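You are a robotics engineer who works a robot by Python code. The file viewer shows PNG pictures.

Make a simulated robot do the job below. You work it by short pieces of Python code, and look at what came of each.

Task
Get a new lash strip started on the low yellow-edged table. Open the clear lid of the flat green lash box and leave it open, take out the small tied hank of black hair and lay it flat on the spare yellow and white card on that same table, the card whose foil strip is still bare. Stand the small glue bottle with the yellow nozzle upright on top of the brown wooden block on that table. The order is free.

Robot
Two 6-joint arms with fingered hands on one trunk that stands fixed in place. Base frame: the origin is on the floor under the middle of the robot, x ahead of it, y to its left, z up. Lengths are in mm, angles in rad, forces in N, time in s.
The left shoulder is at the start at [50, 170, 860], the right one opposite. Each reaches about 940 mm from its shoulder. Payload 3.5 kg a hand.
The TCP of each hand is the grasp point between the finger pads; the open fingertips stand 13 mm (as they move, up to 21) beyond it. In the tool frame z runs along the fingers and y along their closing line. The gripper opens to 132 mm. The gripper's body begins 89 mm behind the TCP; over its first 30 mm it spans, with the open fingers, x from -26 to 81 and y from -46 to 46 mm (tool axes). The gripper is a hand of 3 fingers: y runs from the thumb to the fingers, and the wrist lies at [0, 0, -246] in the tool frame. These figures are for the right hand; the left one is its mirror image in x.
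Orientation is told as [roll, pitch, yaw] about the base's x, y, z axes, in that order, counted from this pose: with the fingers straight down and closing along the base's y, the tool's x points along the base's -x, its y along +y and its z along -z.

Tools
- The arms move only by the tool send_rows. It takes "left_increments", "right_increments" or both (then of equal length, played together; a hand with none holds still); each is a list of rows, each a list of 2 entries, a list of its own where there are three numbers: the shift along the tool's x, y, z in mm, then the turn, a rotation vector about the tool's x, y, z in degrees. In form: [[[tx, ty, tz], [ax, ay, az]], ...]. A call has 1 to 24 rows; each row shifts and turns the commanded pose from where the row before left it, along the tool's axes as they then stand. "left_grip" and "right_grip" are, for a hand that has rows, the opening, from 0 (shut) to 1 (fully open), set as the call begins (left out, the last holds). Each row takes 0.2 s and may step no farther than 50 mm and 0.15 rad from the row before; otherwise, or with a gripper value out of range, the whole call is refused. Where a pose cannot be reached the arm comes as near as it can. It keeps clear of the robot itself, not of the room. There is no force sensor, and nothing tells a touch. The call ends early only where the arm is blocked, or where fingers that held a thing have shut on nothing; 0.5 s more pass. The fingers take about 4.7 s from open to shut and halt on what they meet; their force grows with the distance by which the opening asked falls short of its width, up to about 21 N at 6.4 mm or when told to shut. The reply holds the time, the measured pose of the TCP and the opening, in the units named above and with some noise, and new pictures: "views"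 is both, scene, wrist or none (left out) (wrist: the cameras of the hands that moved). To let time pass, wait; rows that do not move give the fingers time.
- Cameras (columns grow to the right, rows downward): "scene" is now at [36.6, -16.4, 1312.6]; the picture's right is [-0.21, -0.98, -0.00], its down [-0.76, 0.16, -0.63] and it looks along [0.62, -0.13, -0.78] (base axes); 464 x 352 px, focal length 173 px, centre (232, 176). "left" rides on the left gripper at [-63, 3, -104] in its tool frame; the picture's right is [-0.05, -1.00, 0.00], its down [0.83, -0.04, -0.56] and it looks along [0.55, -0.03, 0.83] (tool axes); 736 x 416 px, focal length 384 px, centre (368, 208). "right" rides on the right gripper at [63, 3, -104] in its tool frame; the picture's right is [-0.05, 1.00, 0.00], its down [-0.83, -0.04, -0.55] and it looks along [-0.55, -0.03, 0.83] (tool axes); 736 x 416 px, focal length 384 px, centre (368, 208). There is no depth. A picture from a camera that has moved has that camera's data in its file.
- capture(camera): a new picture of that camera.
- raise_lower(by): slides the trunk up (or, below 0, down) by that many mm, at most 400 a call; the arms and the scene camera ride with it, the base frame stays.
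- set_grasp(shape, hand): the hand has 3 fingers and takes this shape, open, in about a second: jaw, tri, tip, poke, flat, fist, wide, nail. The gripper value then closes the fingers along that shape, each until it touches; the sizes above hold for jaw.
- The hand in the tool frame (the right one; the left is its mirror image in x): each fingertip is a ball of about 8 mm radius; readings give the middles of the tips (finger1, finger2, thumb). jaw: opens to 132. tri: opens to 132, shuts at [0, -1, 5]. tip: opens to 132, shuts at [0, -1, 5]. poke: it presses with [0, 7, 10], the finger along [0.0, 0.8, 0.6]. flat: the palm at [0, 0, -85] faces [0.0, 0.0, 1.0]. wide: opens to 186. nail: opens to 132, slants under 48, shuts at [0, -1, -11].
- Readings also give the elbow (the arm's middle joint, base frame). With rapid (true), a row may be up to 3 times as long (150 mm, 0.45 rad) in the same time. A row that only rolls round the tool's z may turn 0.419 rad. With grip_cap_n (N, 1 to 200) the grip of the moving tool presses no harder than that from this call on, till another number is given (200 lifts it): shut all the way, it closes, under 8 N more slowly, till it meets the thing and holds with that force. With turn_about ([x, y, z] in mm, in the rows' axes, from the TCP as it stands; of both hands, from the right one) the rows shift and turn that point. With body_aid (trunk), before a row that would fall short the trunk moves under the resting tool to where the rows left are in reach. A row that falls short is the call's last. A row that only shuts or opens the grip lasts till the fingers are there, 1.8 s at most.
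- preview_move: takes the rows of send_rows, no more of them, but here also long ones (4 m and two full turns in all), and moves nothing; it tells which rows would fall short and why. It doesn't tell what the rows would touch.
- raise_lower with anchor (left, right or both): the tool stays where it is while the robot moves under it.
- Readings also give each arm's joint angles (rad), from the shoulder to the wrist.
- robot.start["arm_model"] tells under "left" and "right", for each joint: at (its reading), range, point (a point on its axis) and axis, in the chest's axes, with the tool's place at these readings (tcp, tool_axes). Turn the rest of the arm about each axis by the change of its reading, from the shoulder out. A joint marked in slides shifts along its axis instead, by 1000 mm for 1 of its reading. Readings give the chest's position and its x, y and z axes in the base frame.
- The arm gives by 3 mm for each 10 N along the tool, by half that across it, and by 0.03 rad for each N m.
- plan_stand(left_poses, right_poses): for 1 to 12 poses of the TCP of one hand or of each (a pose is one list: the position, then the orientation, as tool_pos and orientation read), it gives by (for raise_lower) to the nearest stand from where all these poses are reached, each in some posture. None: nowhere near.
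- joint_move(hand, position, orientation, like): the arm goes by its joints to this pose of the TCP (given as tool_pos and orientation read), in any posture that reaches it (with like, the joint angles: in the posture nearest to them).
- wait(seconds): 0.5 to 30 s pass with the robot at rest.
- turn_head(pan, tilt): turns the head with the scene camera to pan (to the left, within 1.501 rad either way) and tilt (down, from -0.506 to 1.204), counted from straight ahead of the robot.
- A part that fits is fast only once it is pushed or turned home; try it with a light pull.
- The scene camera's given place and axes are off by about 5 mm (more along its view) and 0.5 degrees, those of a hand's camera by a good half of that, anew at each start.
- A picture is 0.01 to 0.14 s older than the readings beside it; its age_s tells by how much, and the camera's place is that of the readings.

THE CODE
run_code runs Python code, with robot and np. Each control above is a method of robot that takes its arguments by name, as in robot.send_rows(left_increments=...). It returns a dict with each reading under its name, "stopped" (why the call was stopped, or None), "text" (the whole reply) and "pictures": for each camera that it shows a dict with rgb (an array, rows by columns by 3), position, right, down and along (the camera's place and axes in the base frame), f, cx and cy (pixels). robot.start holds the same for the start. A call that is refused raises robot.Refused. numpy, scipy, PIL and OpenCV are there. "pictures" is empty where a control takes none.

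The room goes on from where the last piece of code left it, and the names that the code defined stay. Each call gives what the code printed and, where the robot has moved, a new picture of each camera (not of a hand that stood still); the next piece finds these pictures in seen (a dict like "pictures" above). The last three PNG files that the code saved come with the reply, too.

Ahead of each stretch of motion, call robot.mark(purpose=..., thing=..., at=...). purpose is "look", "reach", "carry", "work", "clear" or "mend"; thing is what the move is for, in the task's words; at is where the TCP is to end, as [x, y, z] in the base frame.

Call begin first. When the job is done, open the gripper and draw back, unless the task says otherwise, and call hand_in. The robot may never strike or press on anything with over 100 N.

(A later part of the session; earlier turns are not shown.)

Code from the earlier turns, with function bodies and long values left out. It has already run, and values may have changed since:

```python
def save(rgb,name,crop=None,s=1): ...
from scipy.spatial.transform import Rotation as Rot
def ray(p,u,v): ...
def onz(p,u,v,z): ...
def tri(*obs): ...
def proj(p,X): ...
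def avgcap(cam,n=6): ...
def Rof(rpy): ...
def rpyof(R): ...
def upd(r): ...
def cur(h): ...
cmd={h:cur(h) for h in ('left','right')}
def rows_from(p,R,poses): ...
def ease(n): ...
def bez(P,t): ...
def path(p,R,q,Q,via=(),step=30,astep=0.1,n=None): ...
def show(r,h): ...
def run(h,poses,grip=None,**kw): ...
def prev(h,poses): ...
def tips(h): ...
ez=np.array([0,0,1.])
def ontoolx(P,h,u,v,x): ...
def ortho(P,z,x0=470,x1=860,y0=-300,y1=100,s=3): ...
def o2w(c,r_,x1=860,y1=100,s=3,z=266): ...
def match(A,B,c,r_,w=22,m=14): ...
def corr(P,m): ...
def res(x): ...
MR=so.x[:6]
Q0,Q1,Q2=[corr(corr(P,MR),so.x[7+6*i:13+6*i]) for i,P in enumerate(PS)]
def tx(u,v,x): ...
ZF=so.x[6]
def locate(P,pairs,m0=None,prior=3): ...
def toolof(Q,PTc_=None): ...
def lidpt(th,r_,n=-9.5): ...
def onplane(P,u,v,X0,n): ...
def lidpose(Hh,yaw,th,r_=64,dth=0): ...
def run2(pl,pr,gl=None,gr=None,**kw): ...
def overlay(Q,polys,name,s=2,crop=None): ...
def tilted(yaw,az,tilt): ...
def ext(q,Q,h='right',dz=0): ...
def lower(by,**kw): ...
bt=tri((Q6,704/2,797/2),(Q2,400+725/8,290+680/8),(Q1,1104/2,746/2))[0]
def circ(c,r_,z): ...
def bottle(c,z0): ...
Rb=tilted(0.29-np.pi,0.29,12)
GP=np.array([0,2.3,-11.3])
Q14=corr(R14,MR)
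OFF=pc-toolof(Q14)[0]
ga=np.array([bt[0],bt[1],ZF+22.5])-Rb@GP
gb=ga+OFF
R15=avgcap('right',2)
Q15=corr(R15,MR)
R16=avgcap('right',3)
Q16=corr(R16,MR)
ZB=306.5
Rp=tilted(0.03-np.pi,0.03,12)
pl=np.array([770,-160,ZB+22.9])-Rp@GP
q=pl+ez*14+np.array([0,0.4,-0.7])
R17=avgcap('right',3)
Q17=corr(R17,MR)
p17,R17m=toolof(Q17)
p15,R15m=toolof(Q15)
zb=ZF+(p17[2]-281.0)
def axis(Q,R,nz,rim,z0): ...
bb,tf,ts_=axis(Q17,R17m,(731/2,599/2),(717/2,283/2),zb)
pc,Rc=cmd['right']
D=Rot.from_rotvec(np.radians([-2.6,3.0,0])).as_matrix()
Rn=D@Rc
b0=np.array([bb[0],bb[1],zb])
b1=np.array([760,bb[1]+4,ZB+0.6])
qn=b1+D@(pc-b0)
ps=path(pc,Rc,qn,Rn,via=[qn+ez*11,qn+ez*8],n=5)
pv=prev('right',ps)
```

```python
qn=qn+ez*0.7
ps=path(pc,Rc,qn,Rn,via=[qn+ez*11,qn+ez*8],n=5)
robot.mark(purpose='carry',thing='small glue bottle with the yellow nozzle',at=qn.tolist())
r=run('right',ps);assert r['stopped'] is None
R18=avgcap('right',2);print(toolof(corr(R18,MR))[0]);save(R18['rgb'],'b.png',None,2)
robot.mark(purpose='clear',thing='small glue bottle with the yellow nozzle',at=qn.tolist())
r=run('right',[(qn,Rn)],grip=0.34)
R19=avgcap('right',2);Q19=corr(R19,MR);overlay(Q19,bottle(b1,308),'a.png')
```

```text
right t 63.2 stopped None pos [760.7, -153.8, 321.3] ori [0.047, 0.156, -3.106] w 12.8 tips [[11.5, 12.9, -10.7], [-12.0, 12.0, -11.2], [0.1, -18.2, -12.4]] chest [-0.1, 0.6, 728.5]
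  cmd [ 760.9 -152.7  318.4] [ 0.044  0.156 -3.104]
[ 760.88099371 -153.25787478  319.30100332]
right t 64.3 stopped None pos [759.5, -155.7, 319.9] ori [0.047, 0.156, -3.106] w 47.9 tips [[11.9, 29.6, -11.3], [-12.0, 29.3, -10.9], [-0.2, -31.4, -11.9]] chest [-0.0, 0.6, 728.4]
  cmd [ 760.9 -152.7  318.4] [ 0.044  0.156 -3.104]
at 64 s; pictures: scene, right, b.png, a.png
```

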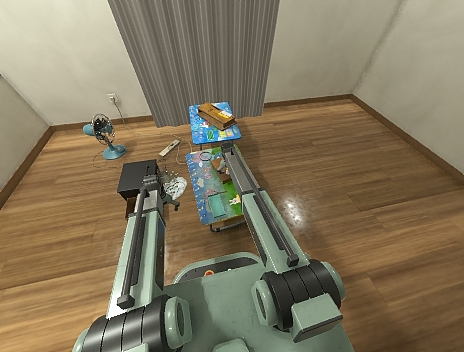

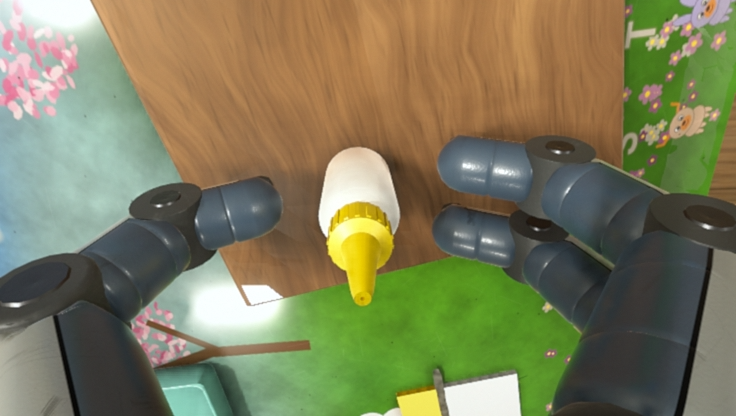

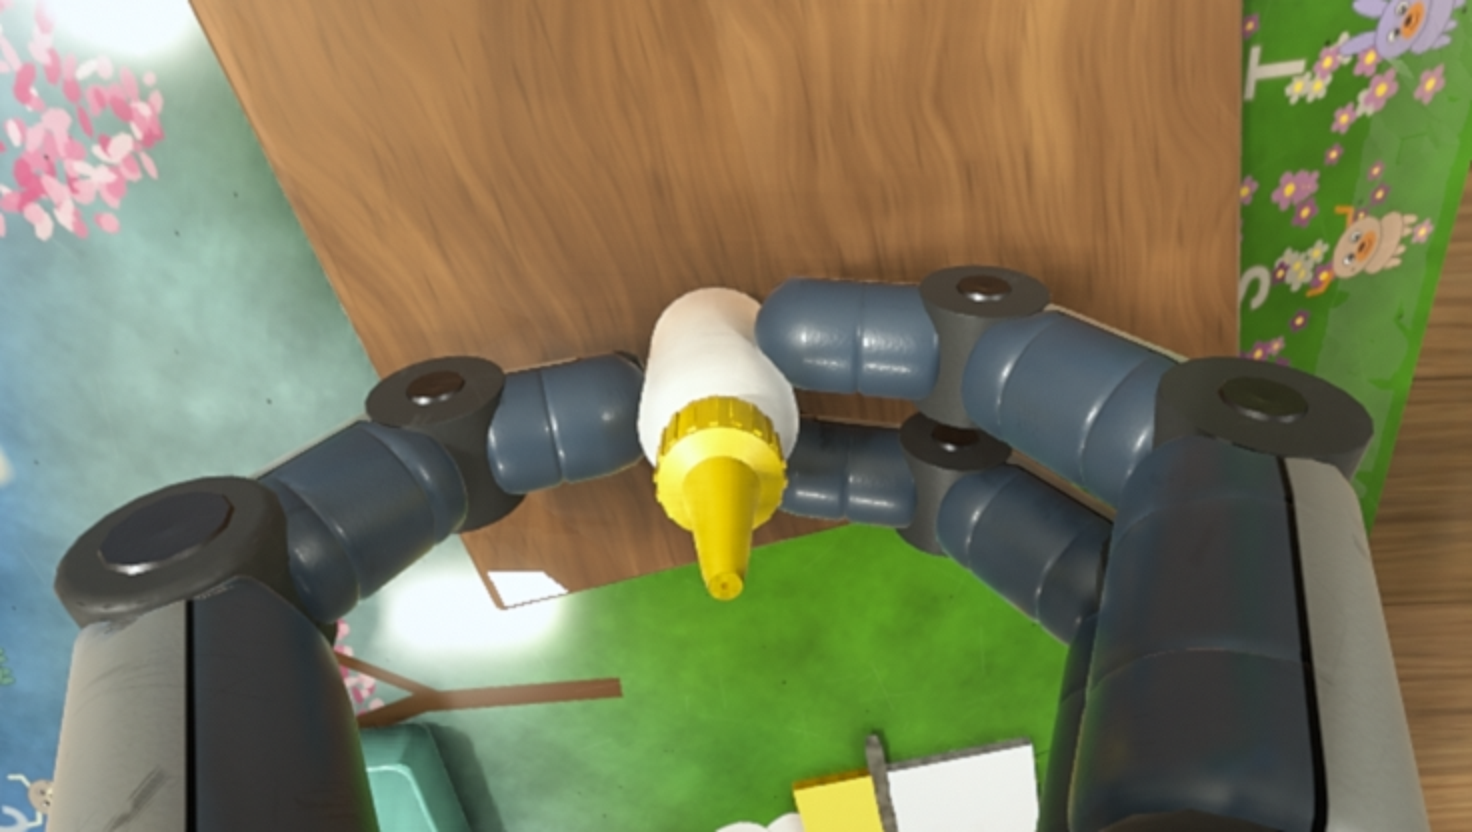

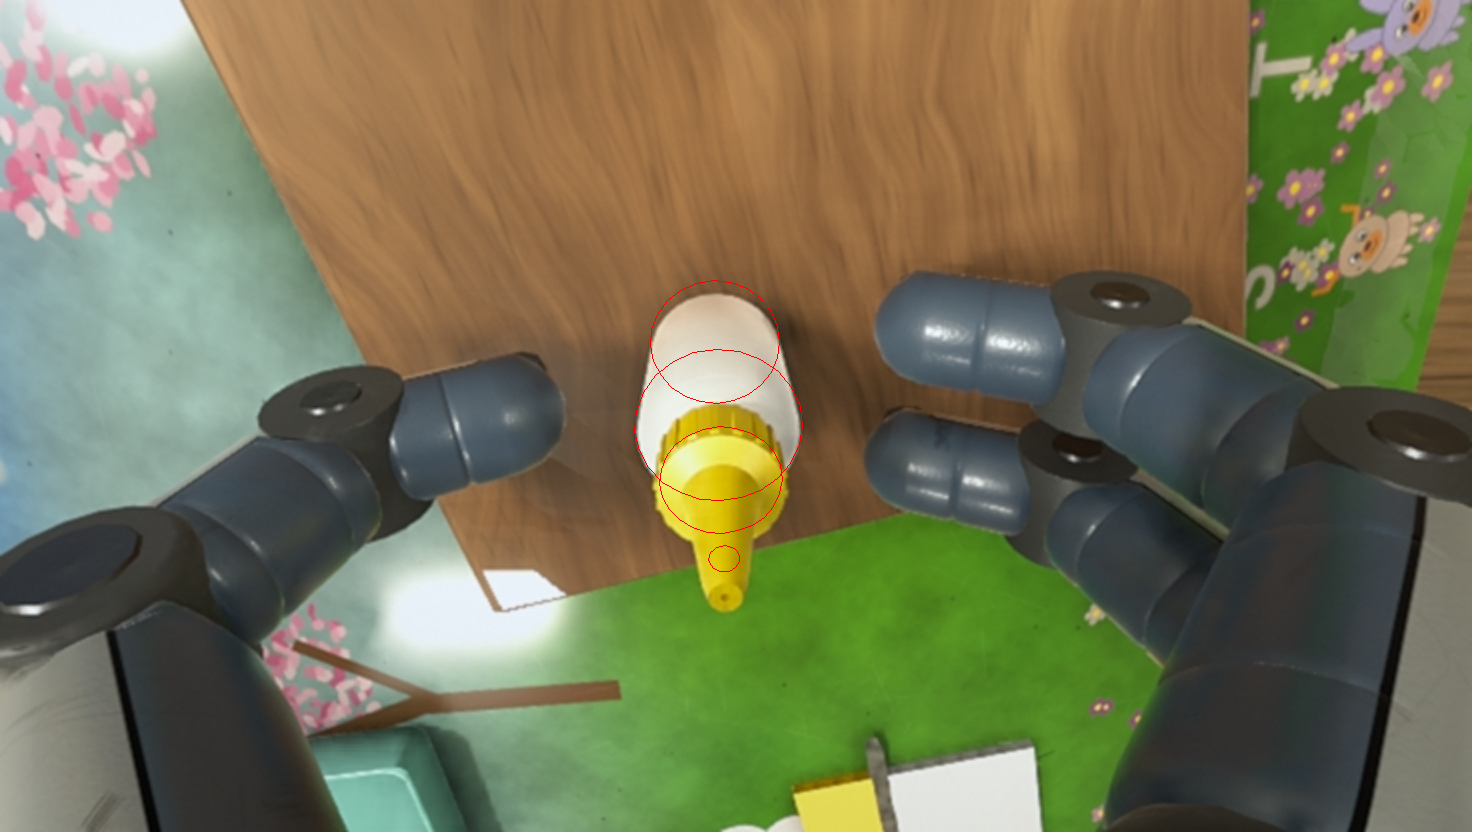

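```python
pc,Rc=cmd['right'];q=np.array([735,-155,460.])
ps=path(pc,Rc,q,Rc,via=[pc+ez*100],n=7)
robot.mark(purpose='clear',thing='small glue bottle with the yellow nozzle',at=q.tolist())
r=run('right',ps)
R20=avgcap('right',3);Q20=corr(R20,MR);S1=avgcap('scene',5)
save(R20['rgb'],'a.png',None,2);save(S1['rgb'],'b.png',(170,130,290,240),8)
```

```text
right t 66.4 stopped None pos [734.4, -156.9, 461.6] ori [0.047, 0.156, -3.106] w 43.9 tips [[11.7, 30.8, -10.9], [-12.2, 31.4, -10.7], [-0.3, -31.7, -12.0]] chest [-0.0, 0.6, 728.4]
  cmd [ 735. -155.  460.] [ 0.044  0.156 -3.104]
at 66 s; pictures: scene, right, a.png, b.png
```

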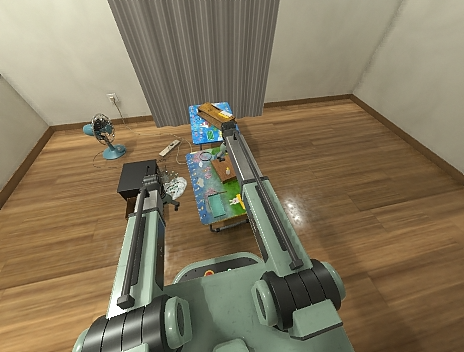

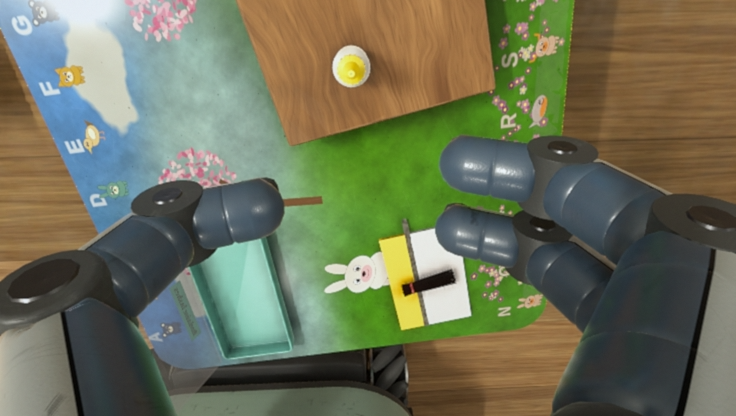

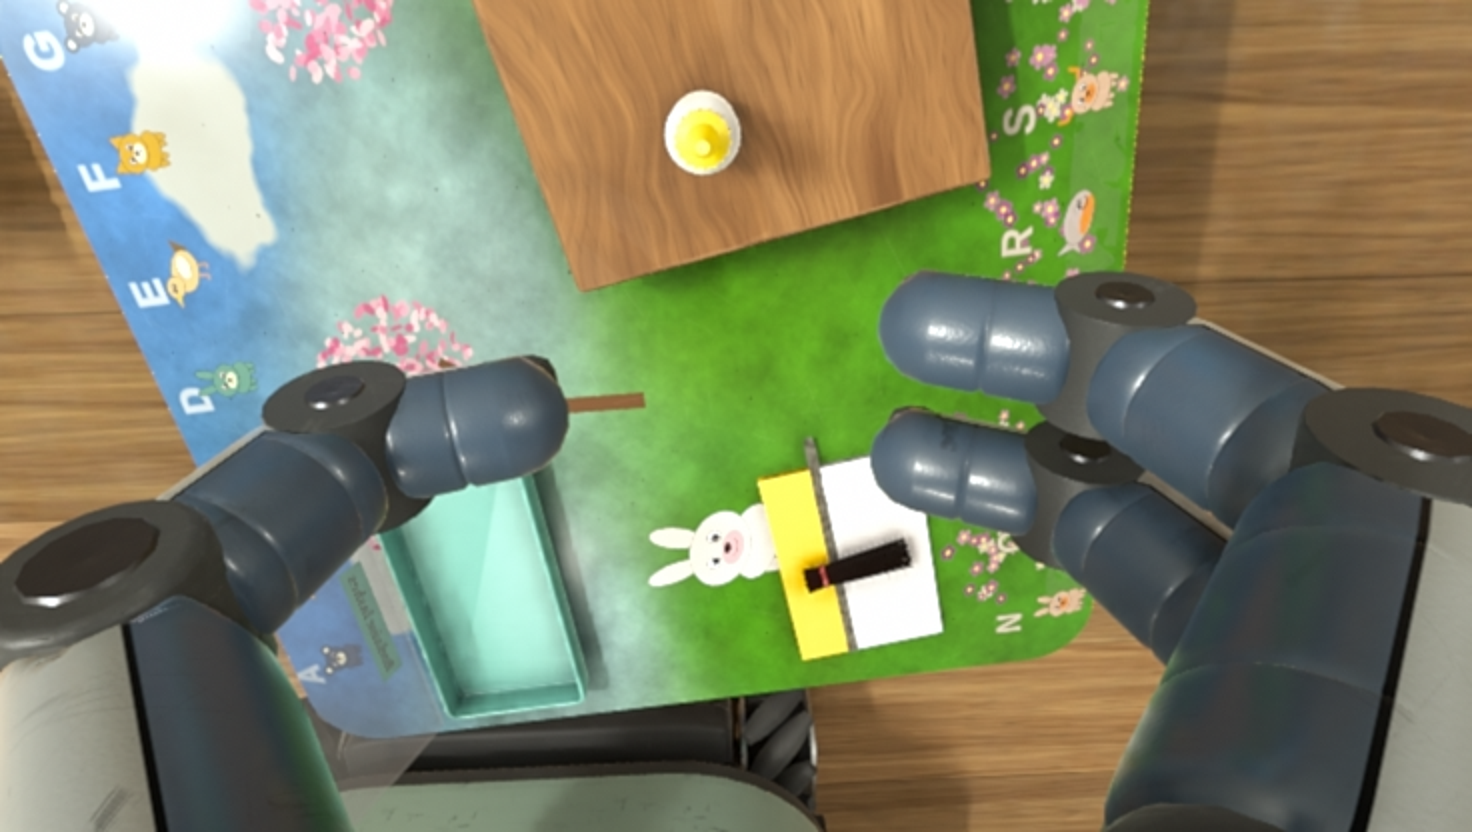

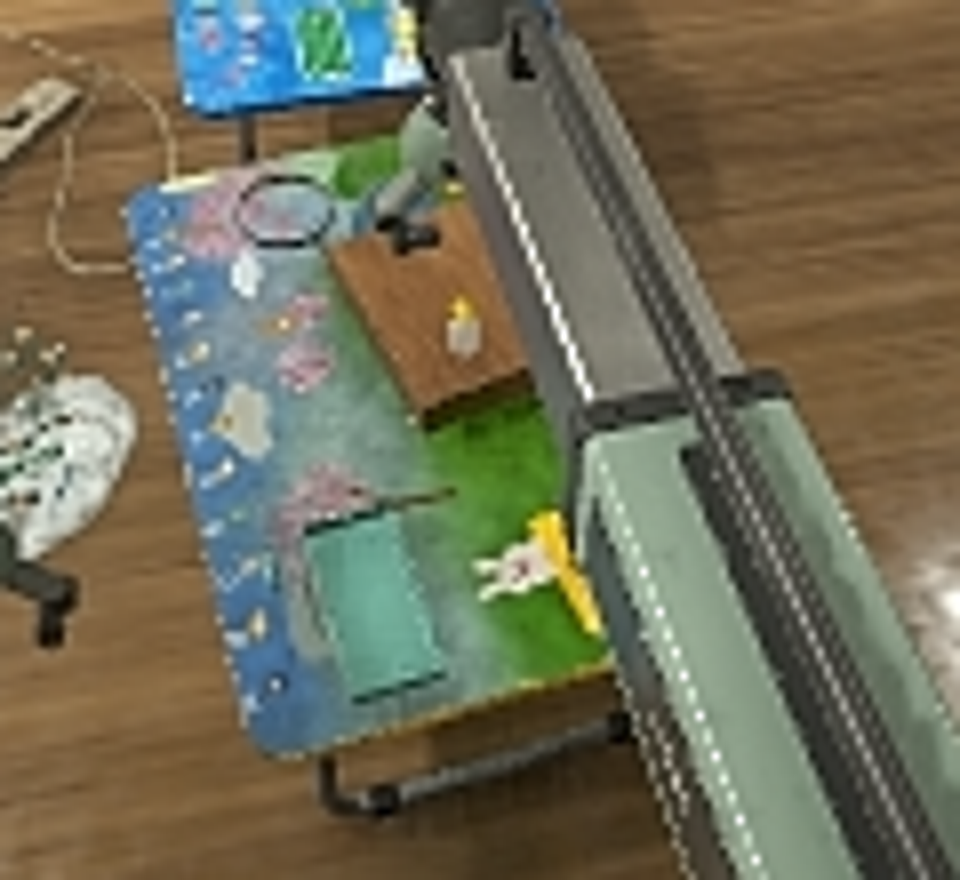

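Request:
hand_in()

```text
Handed in.
```

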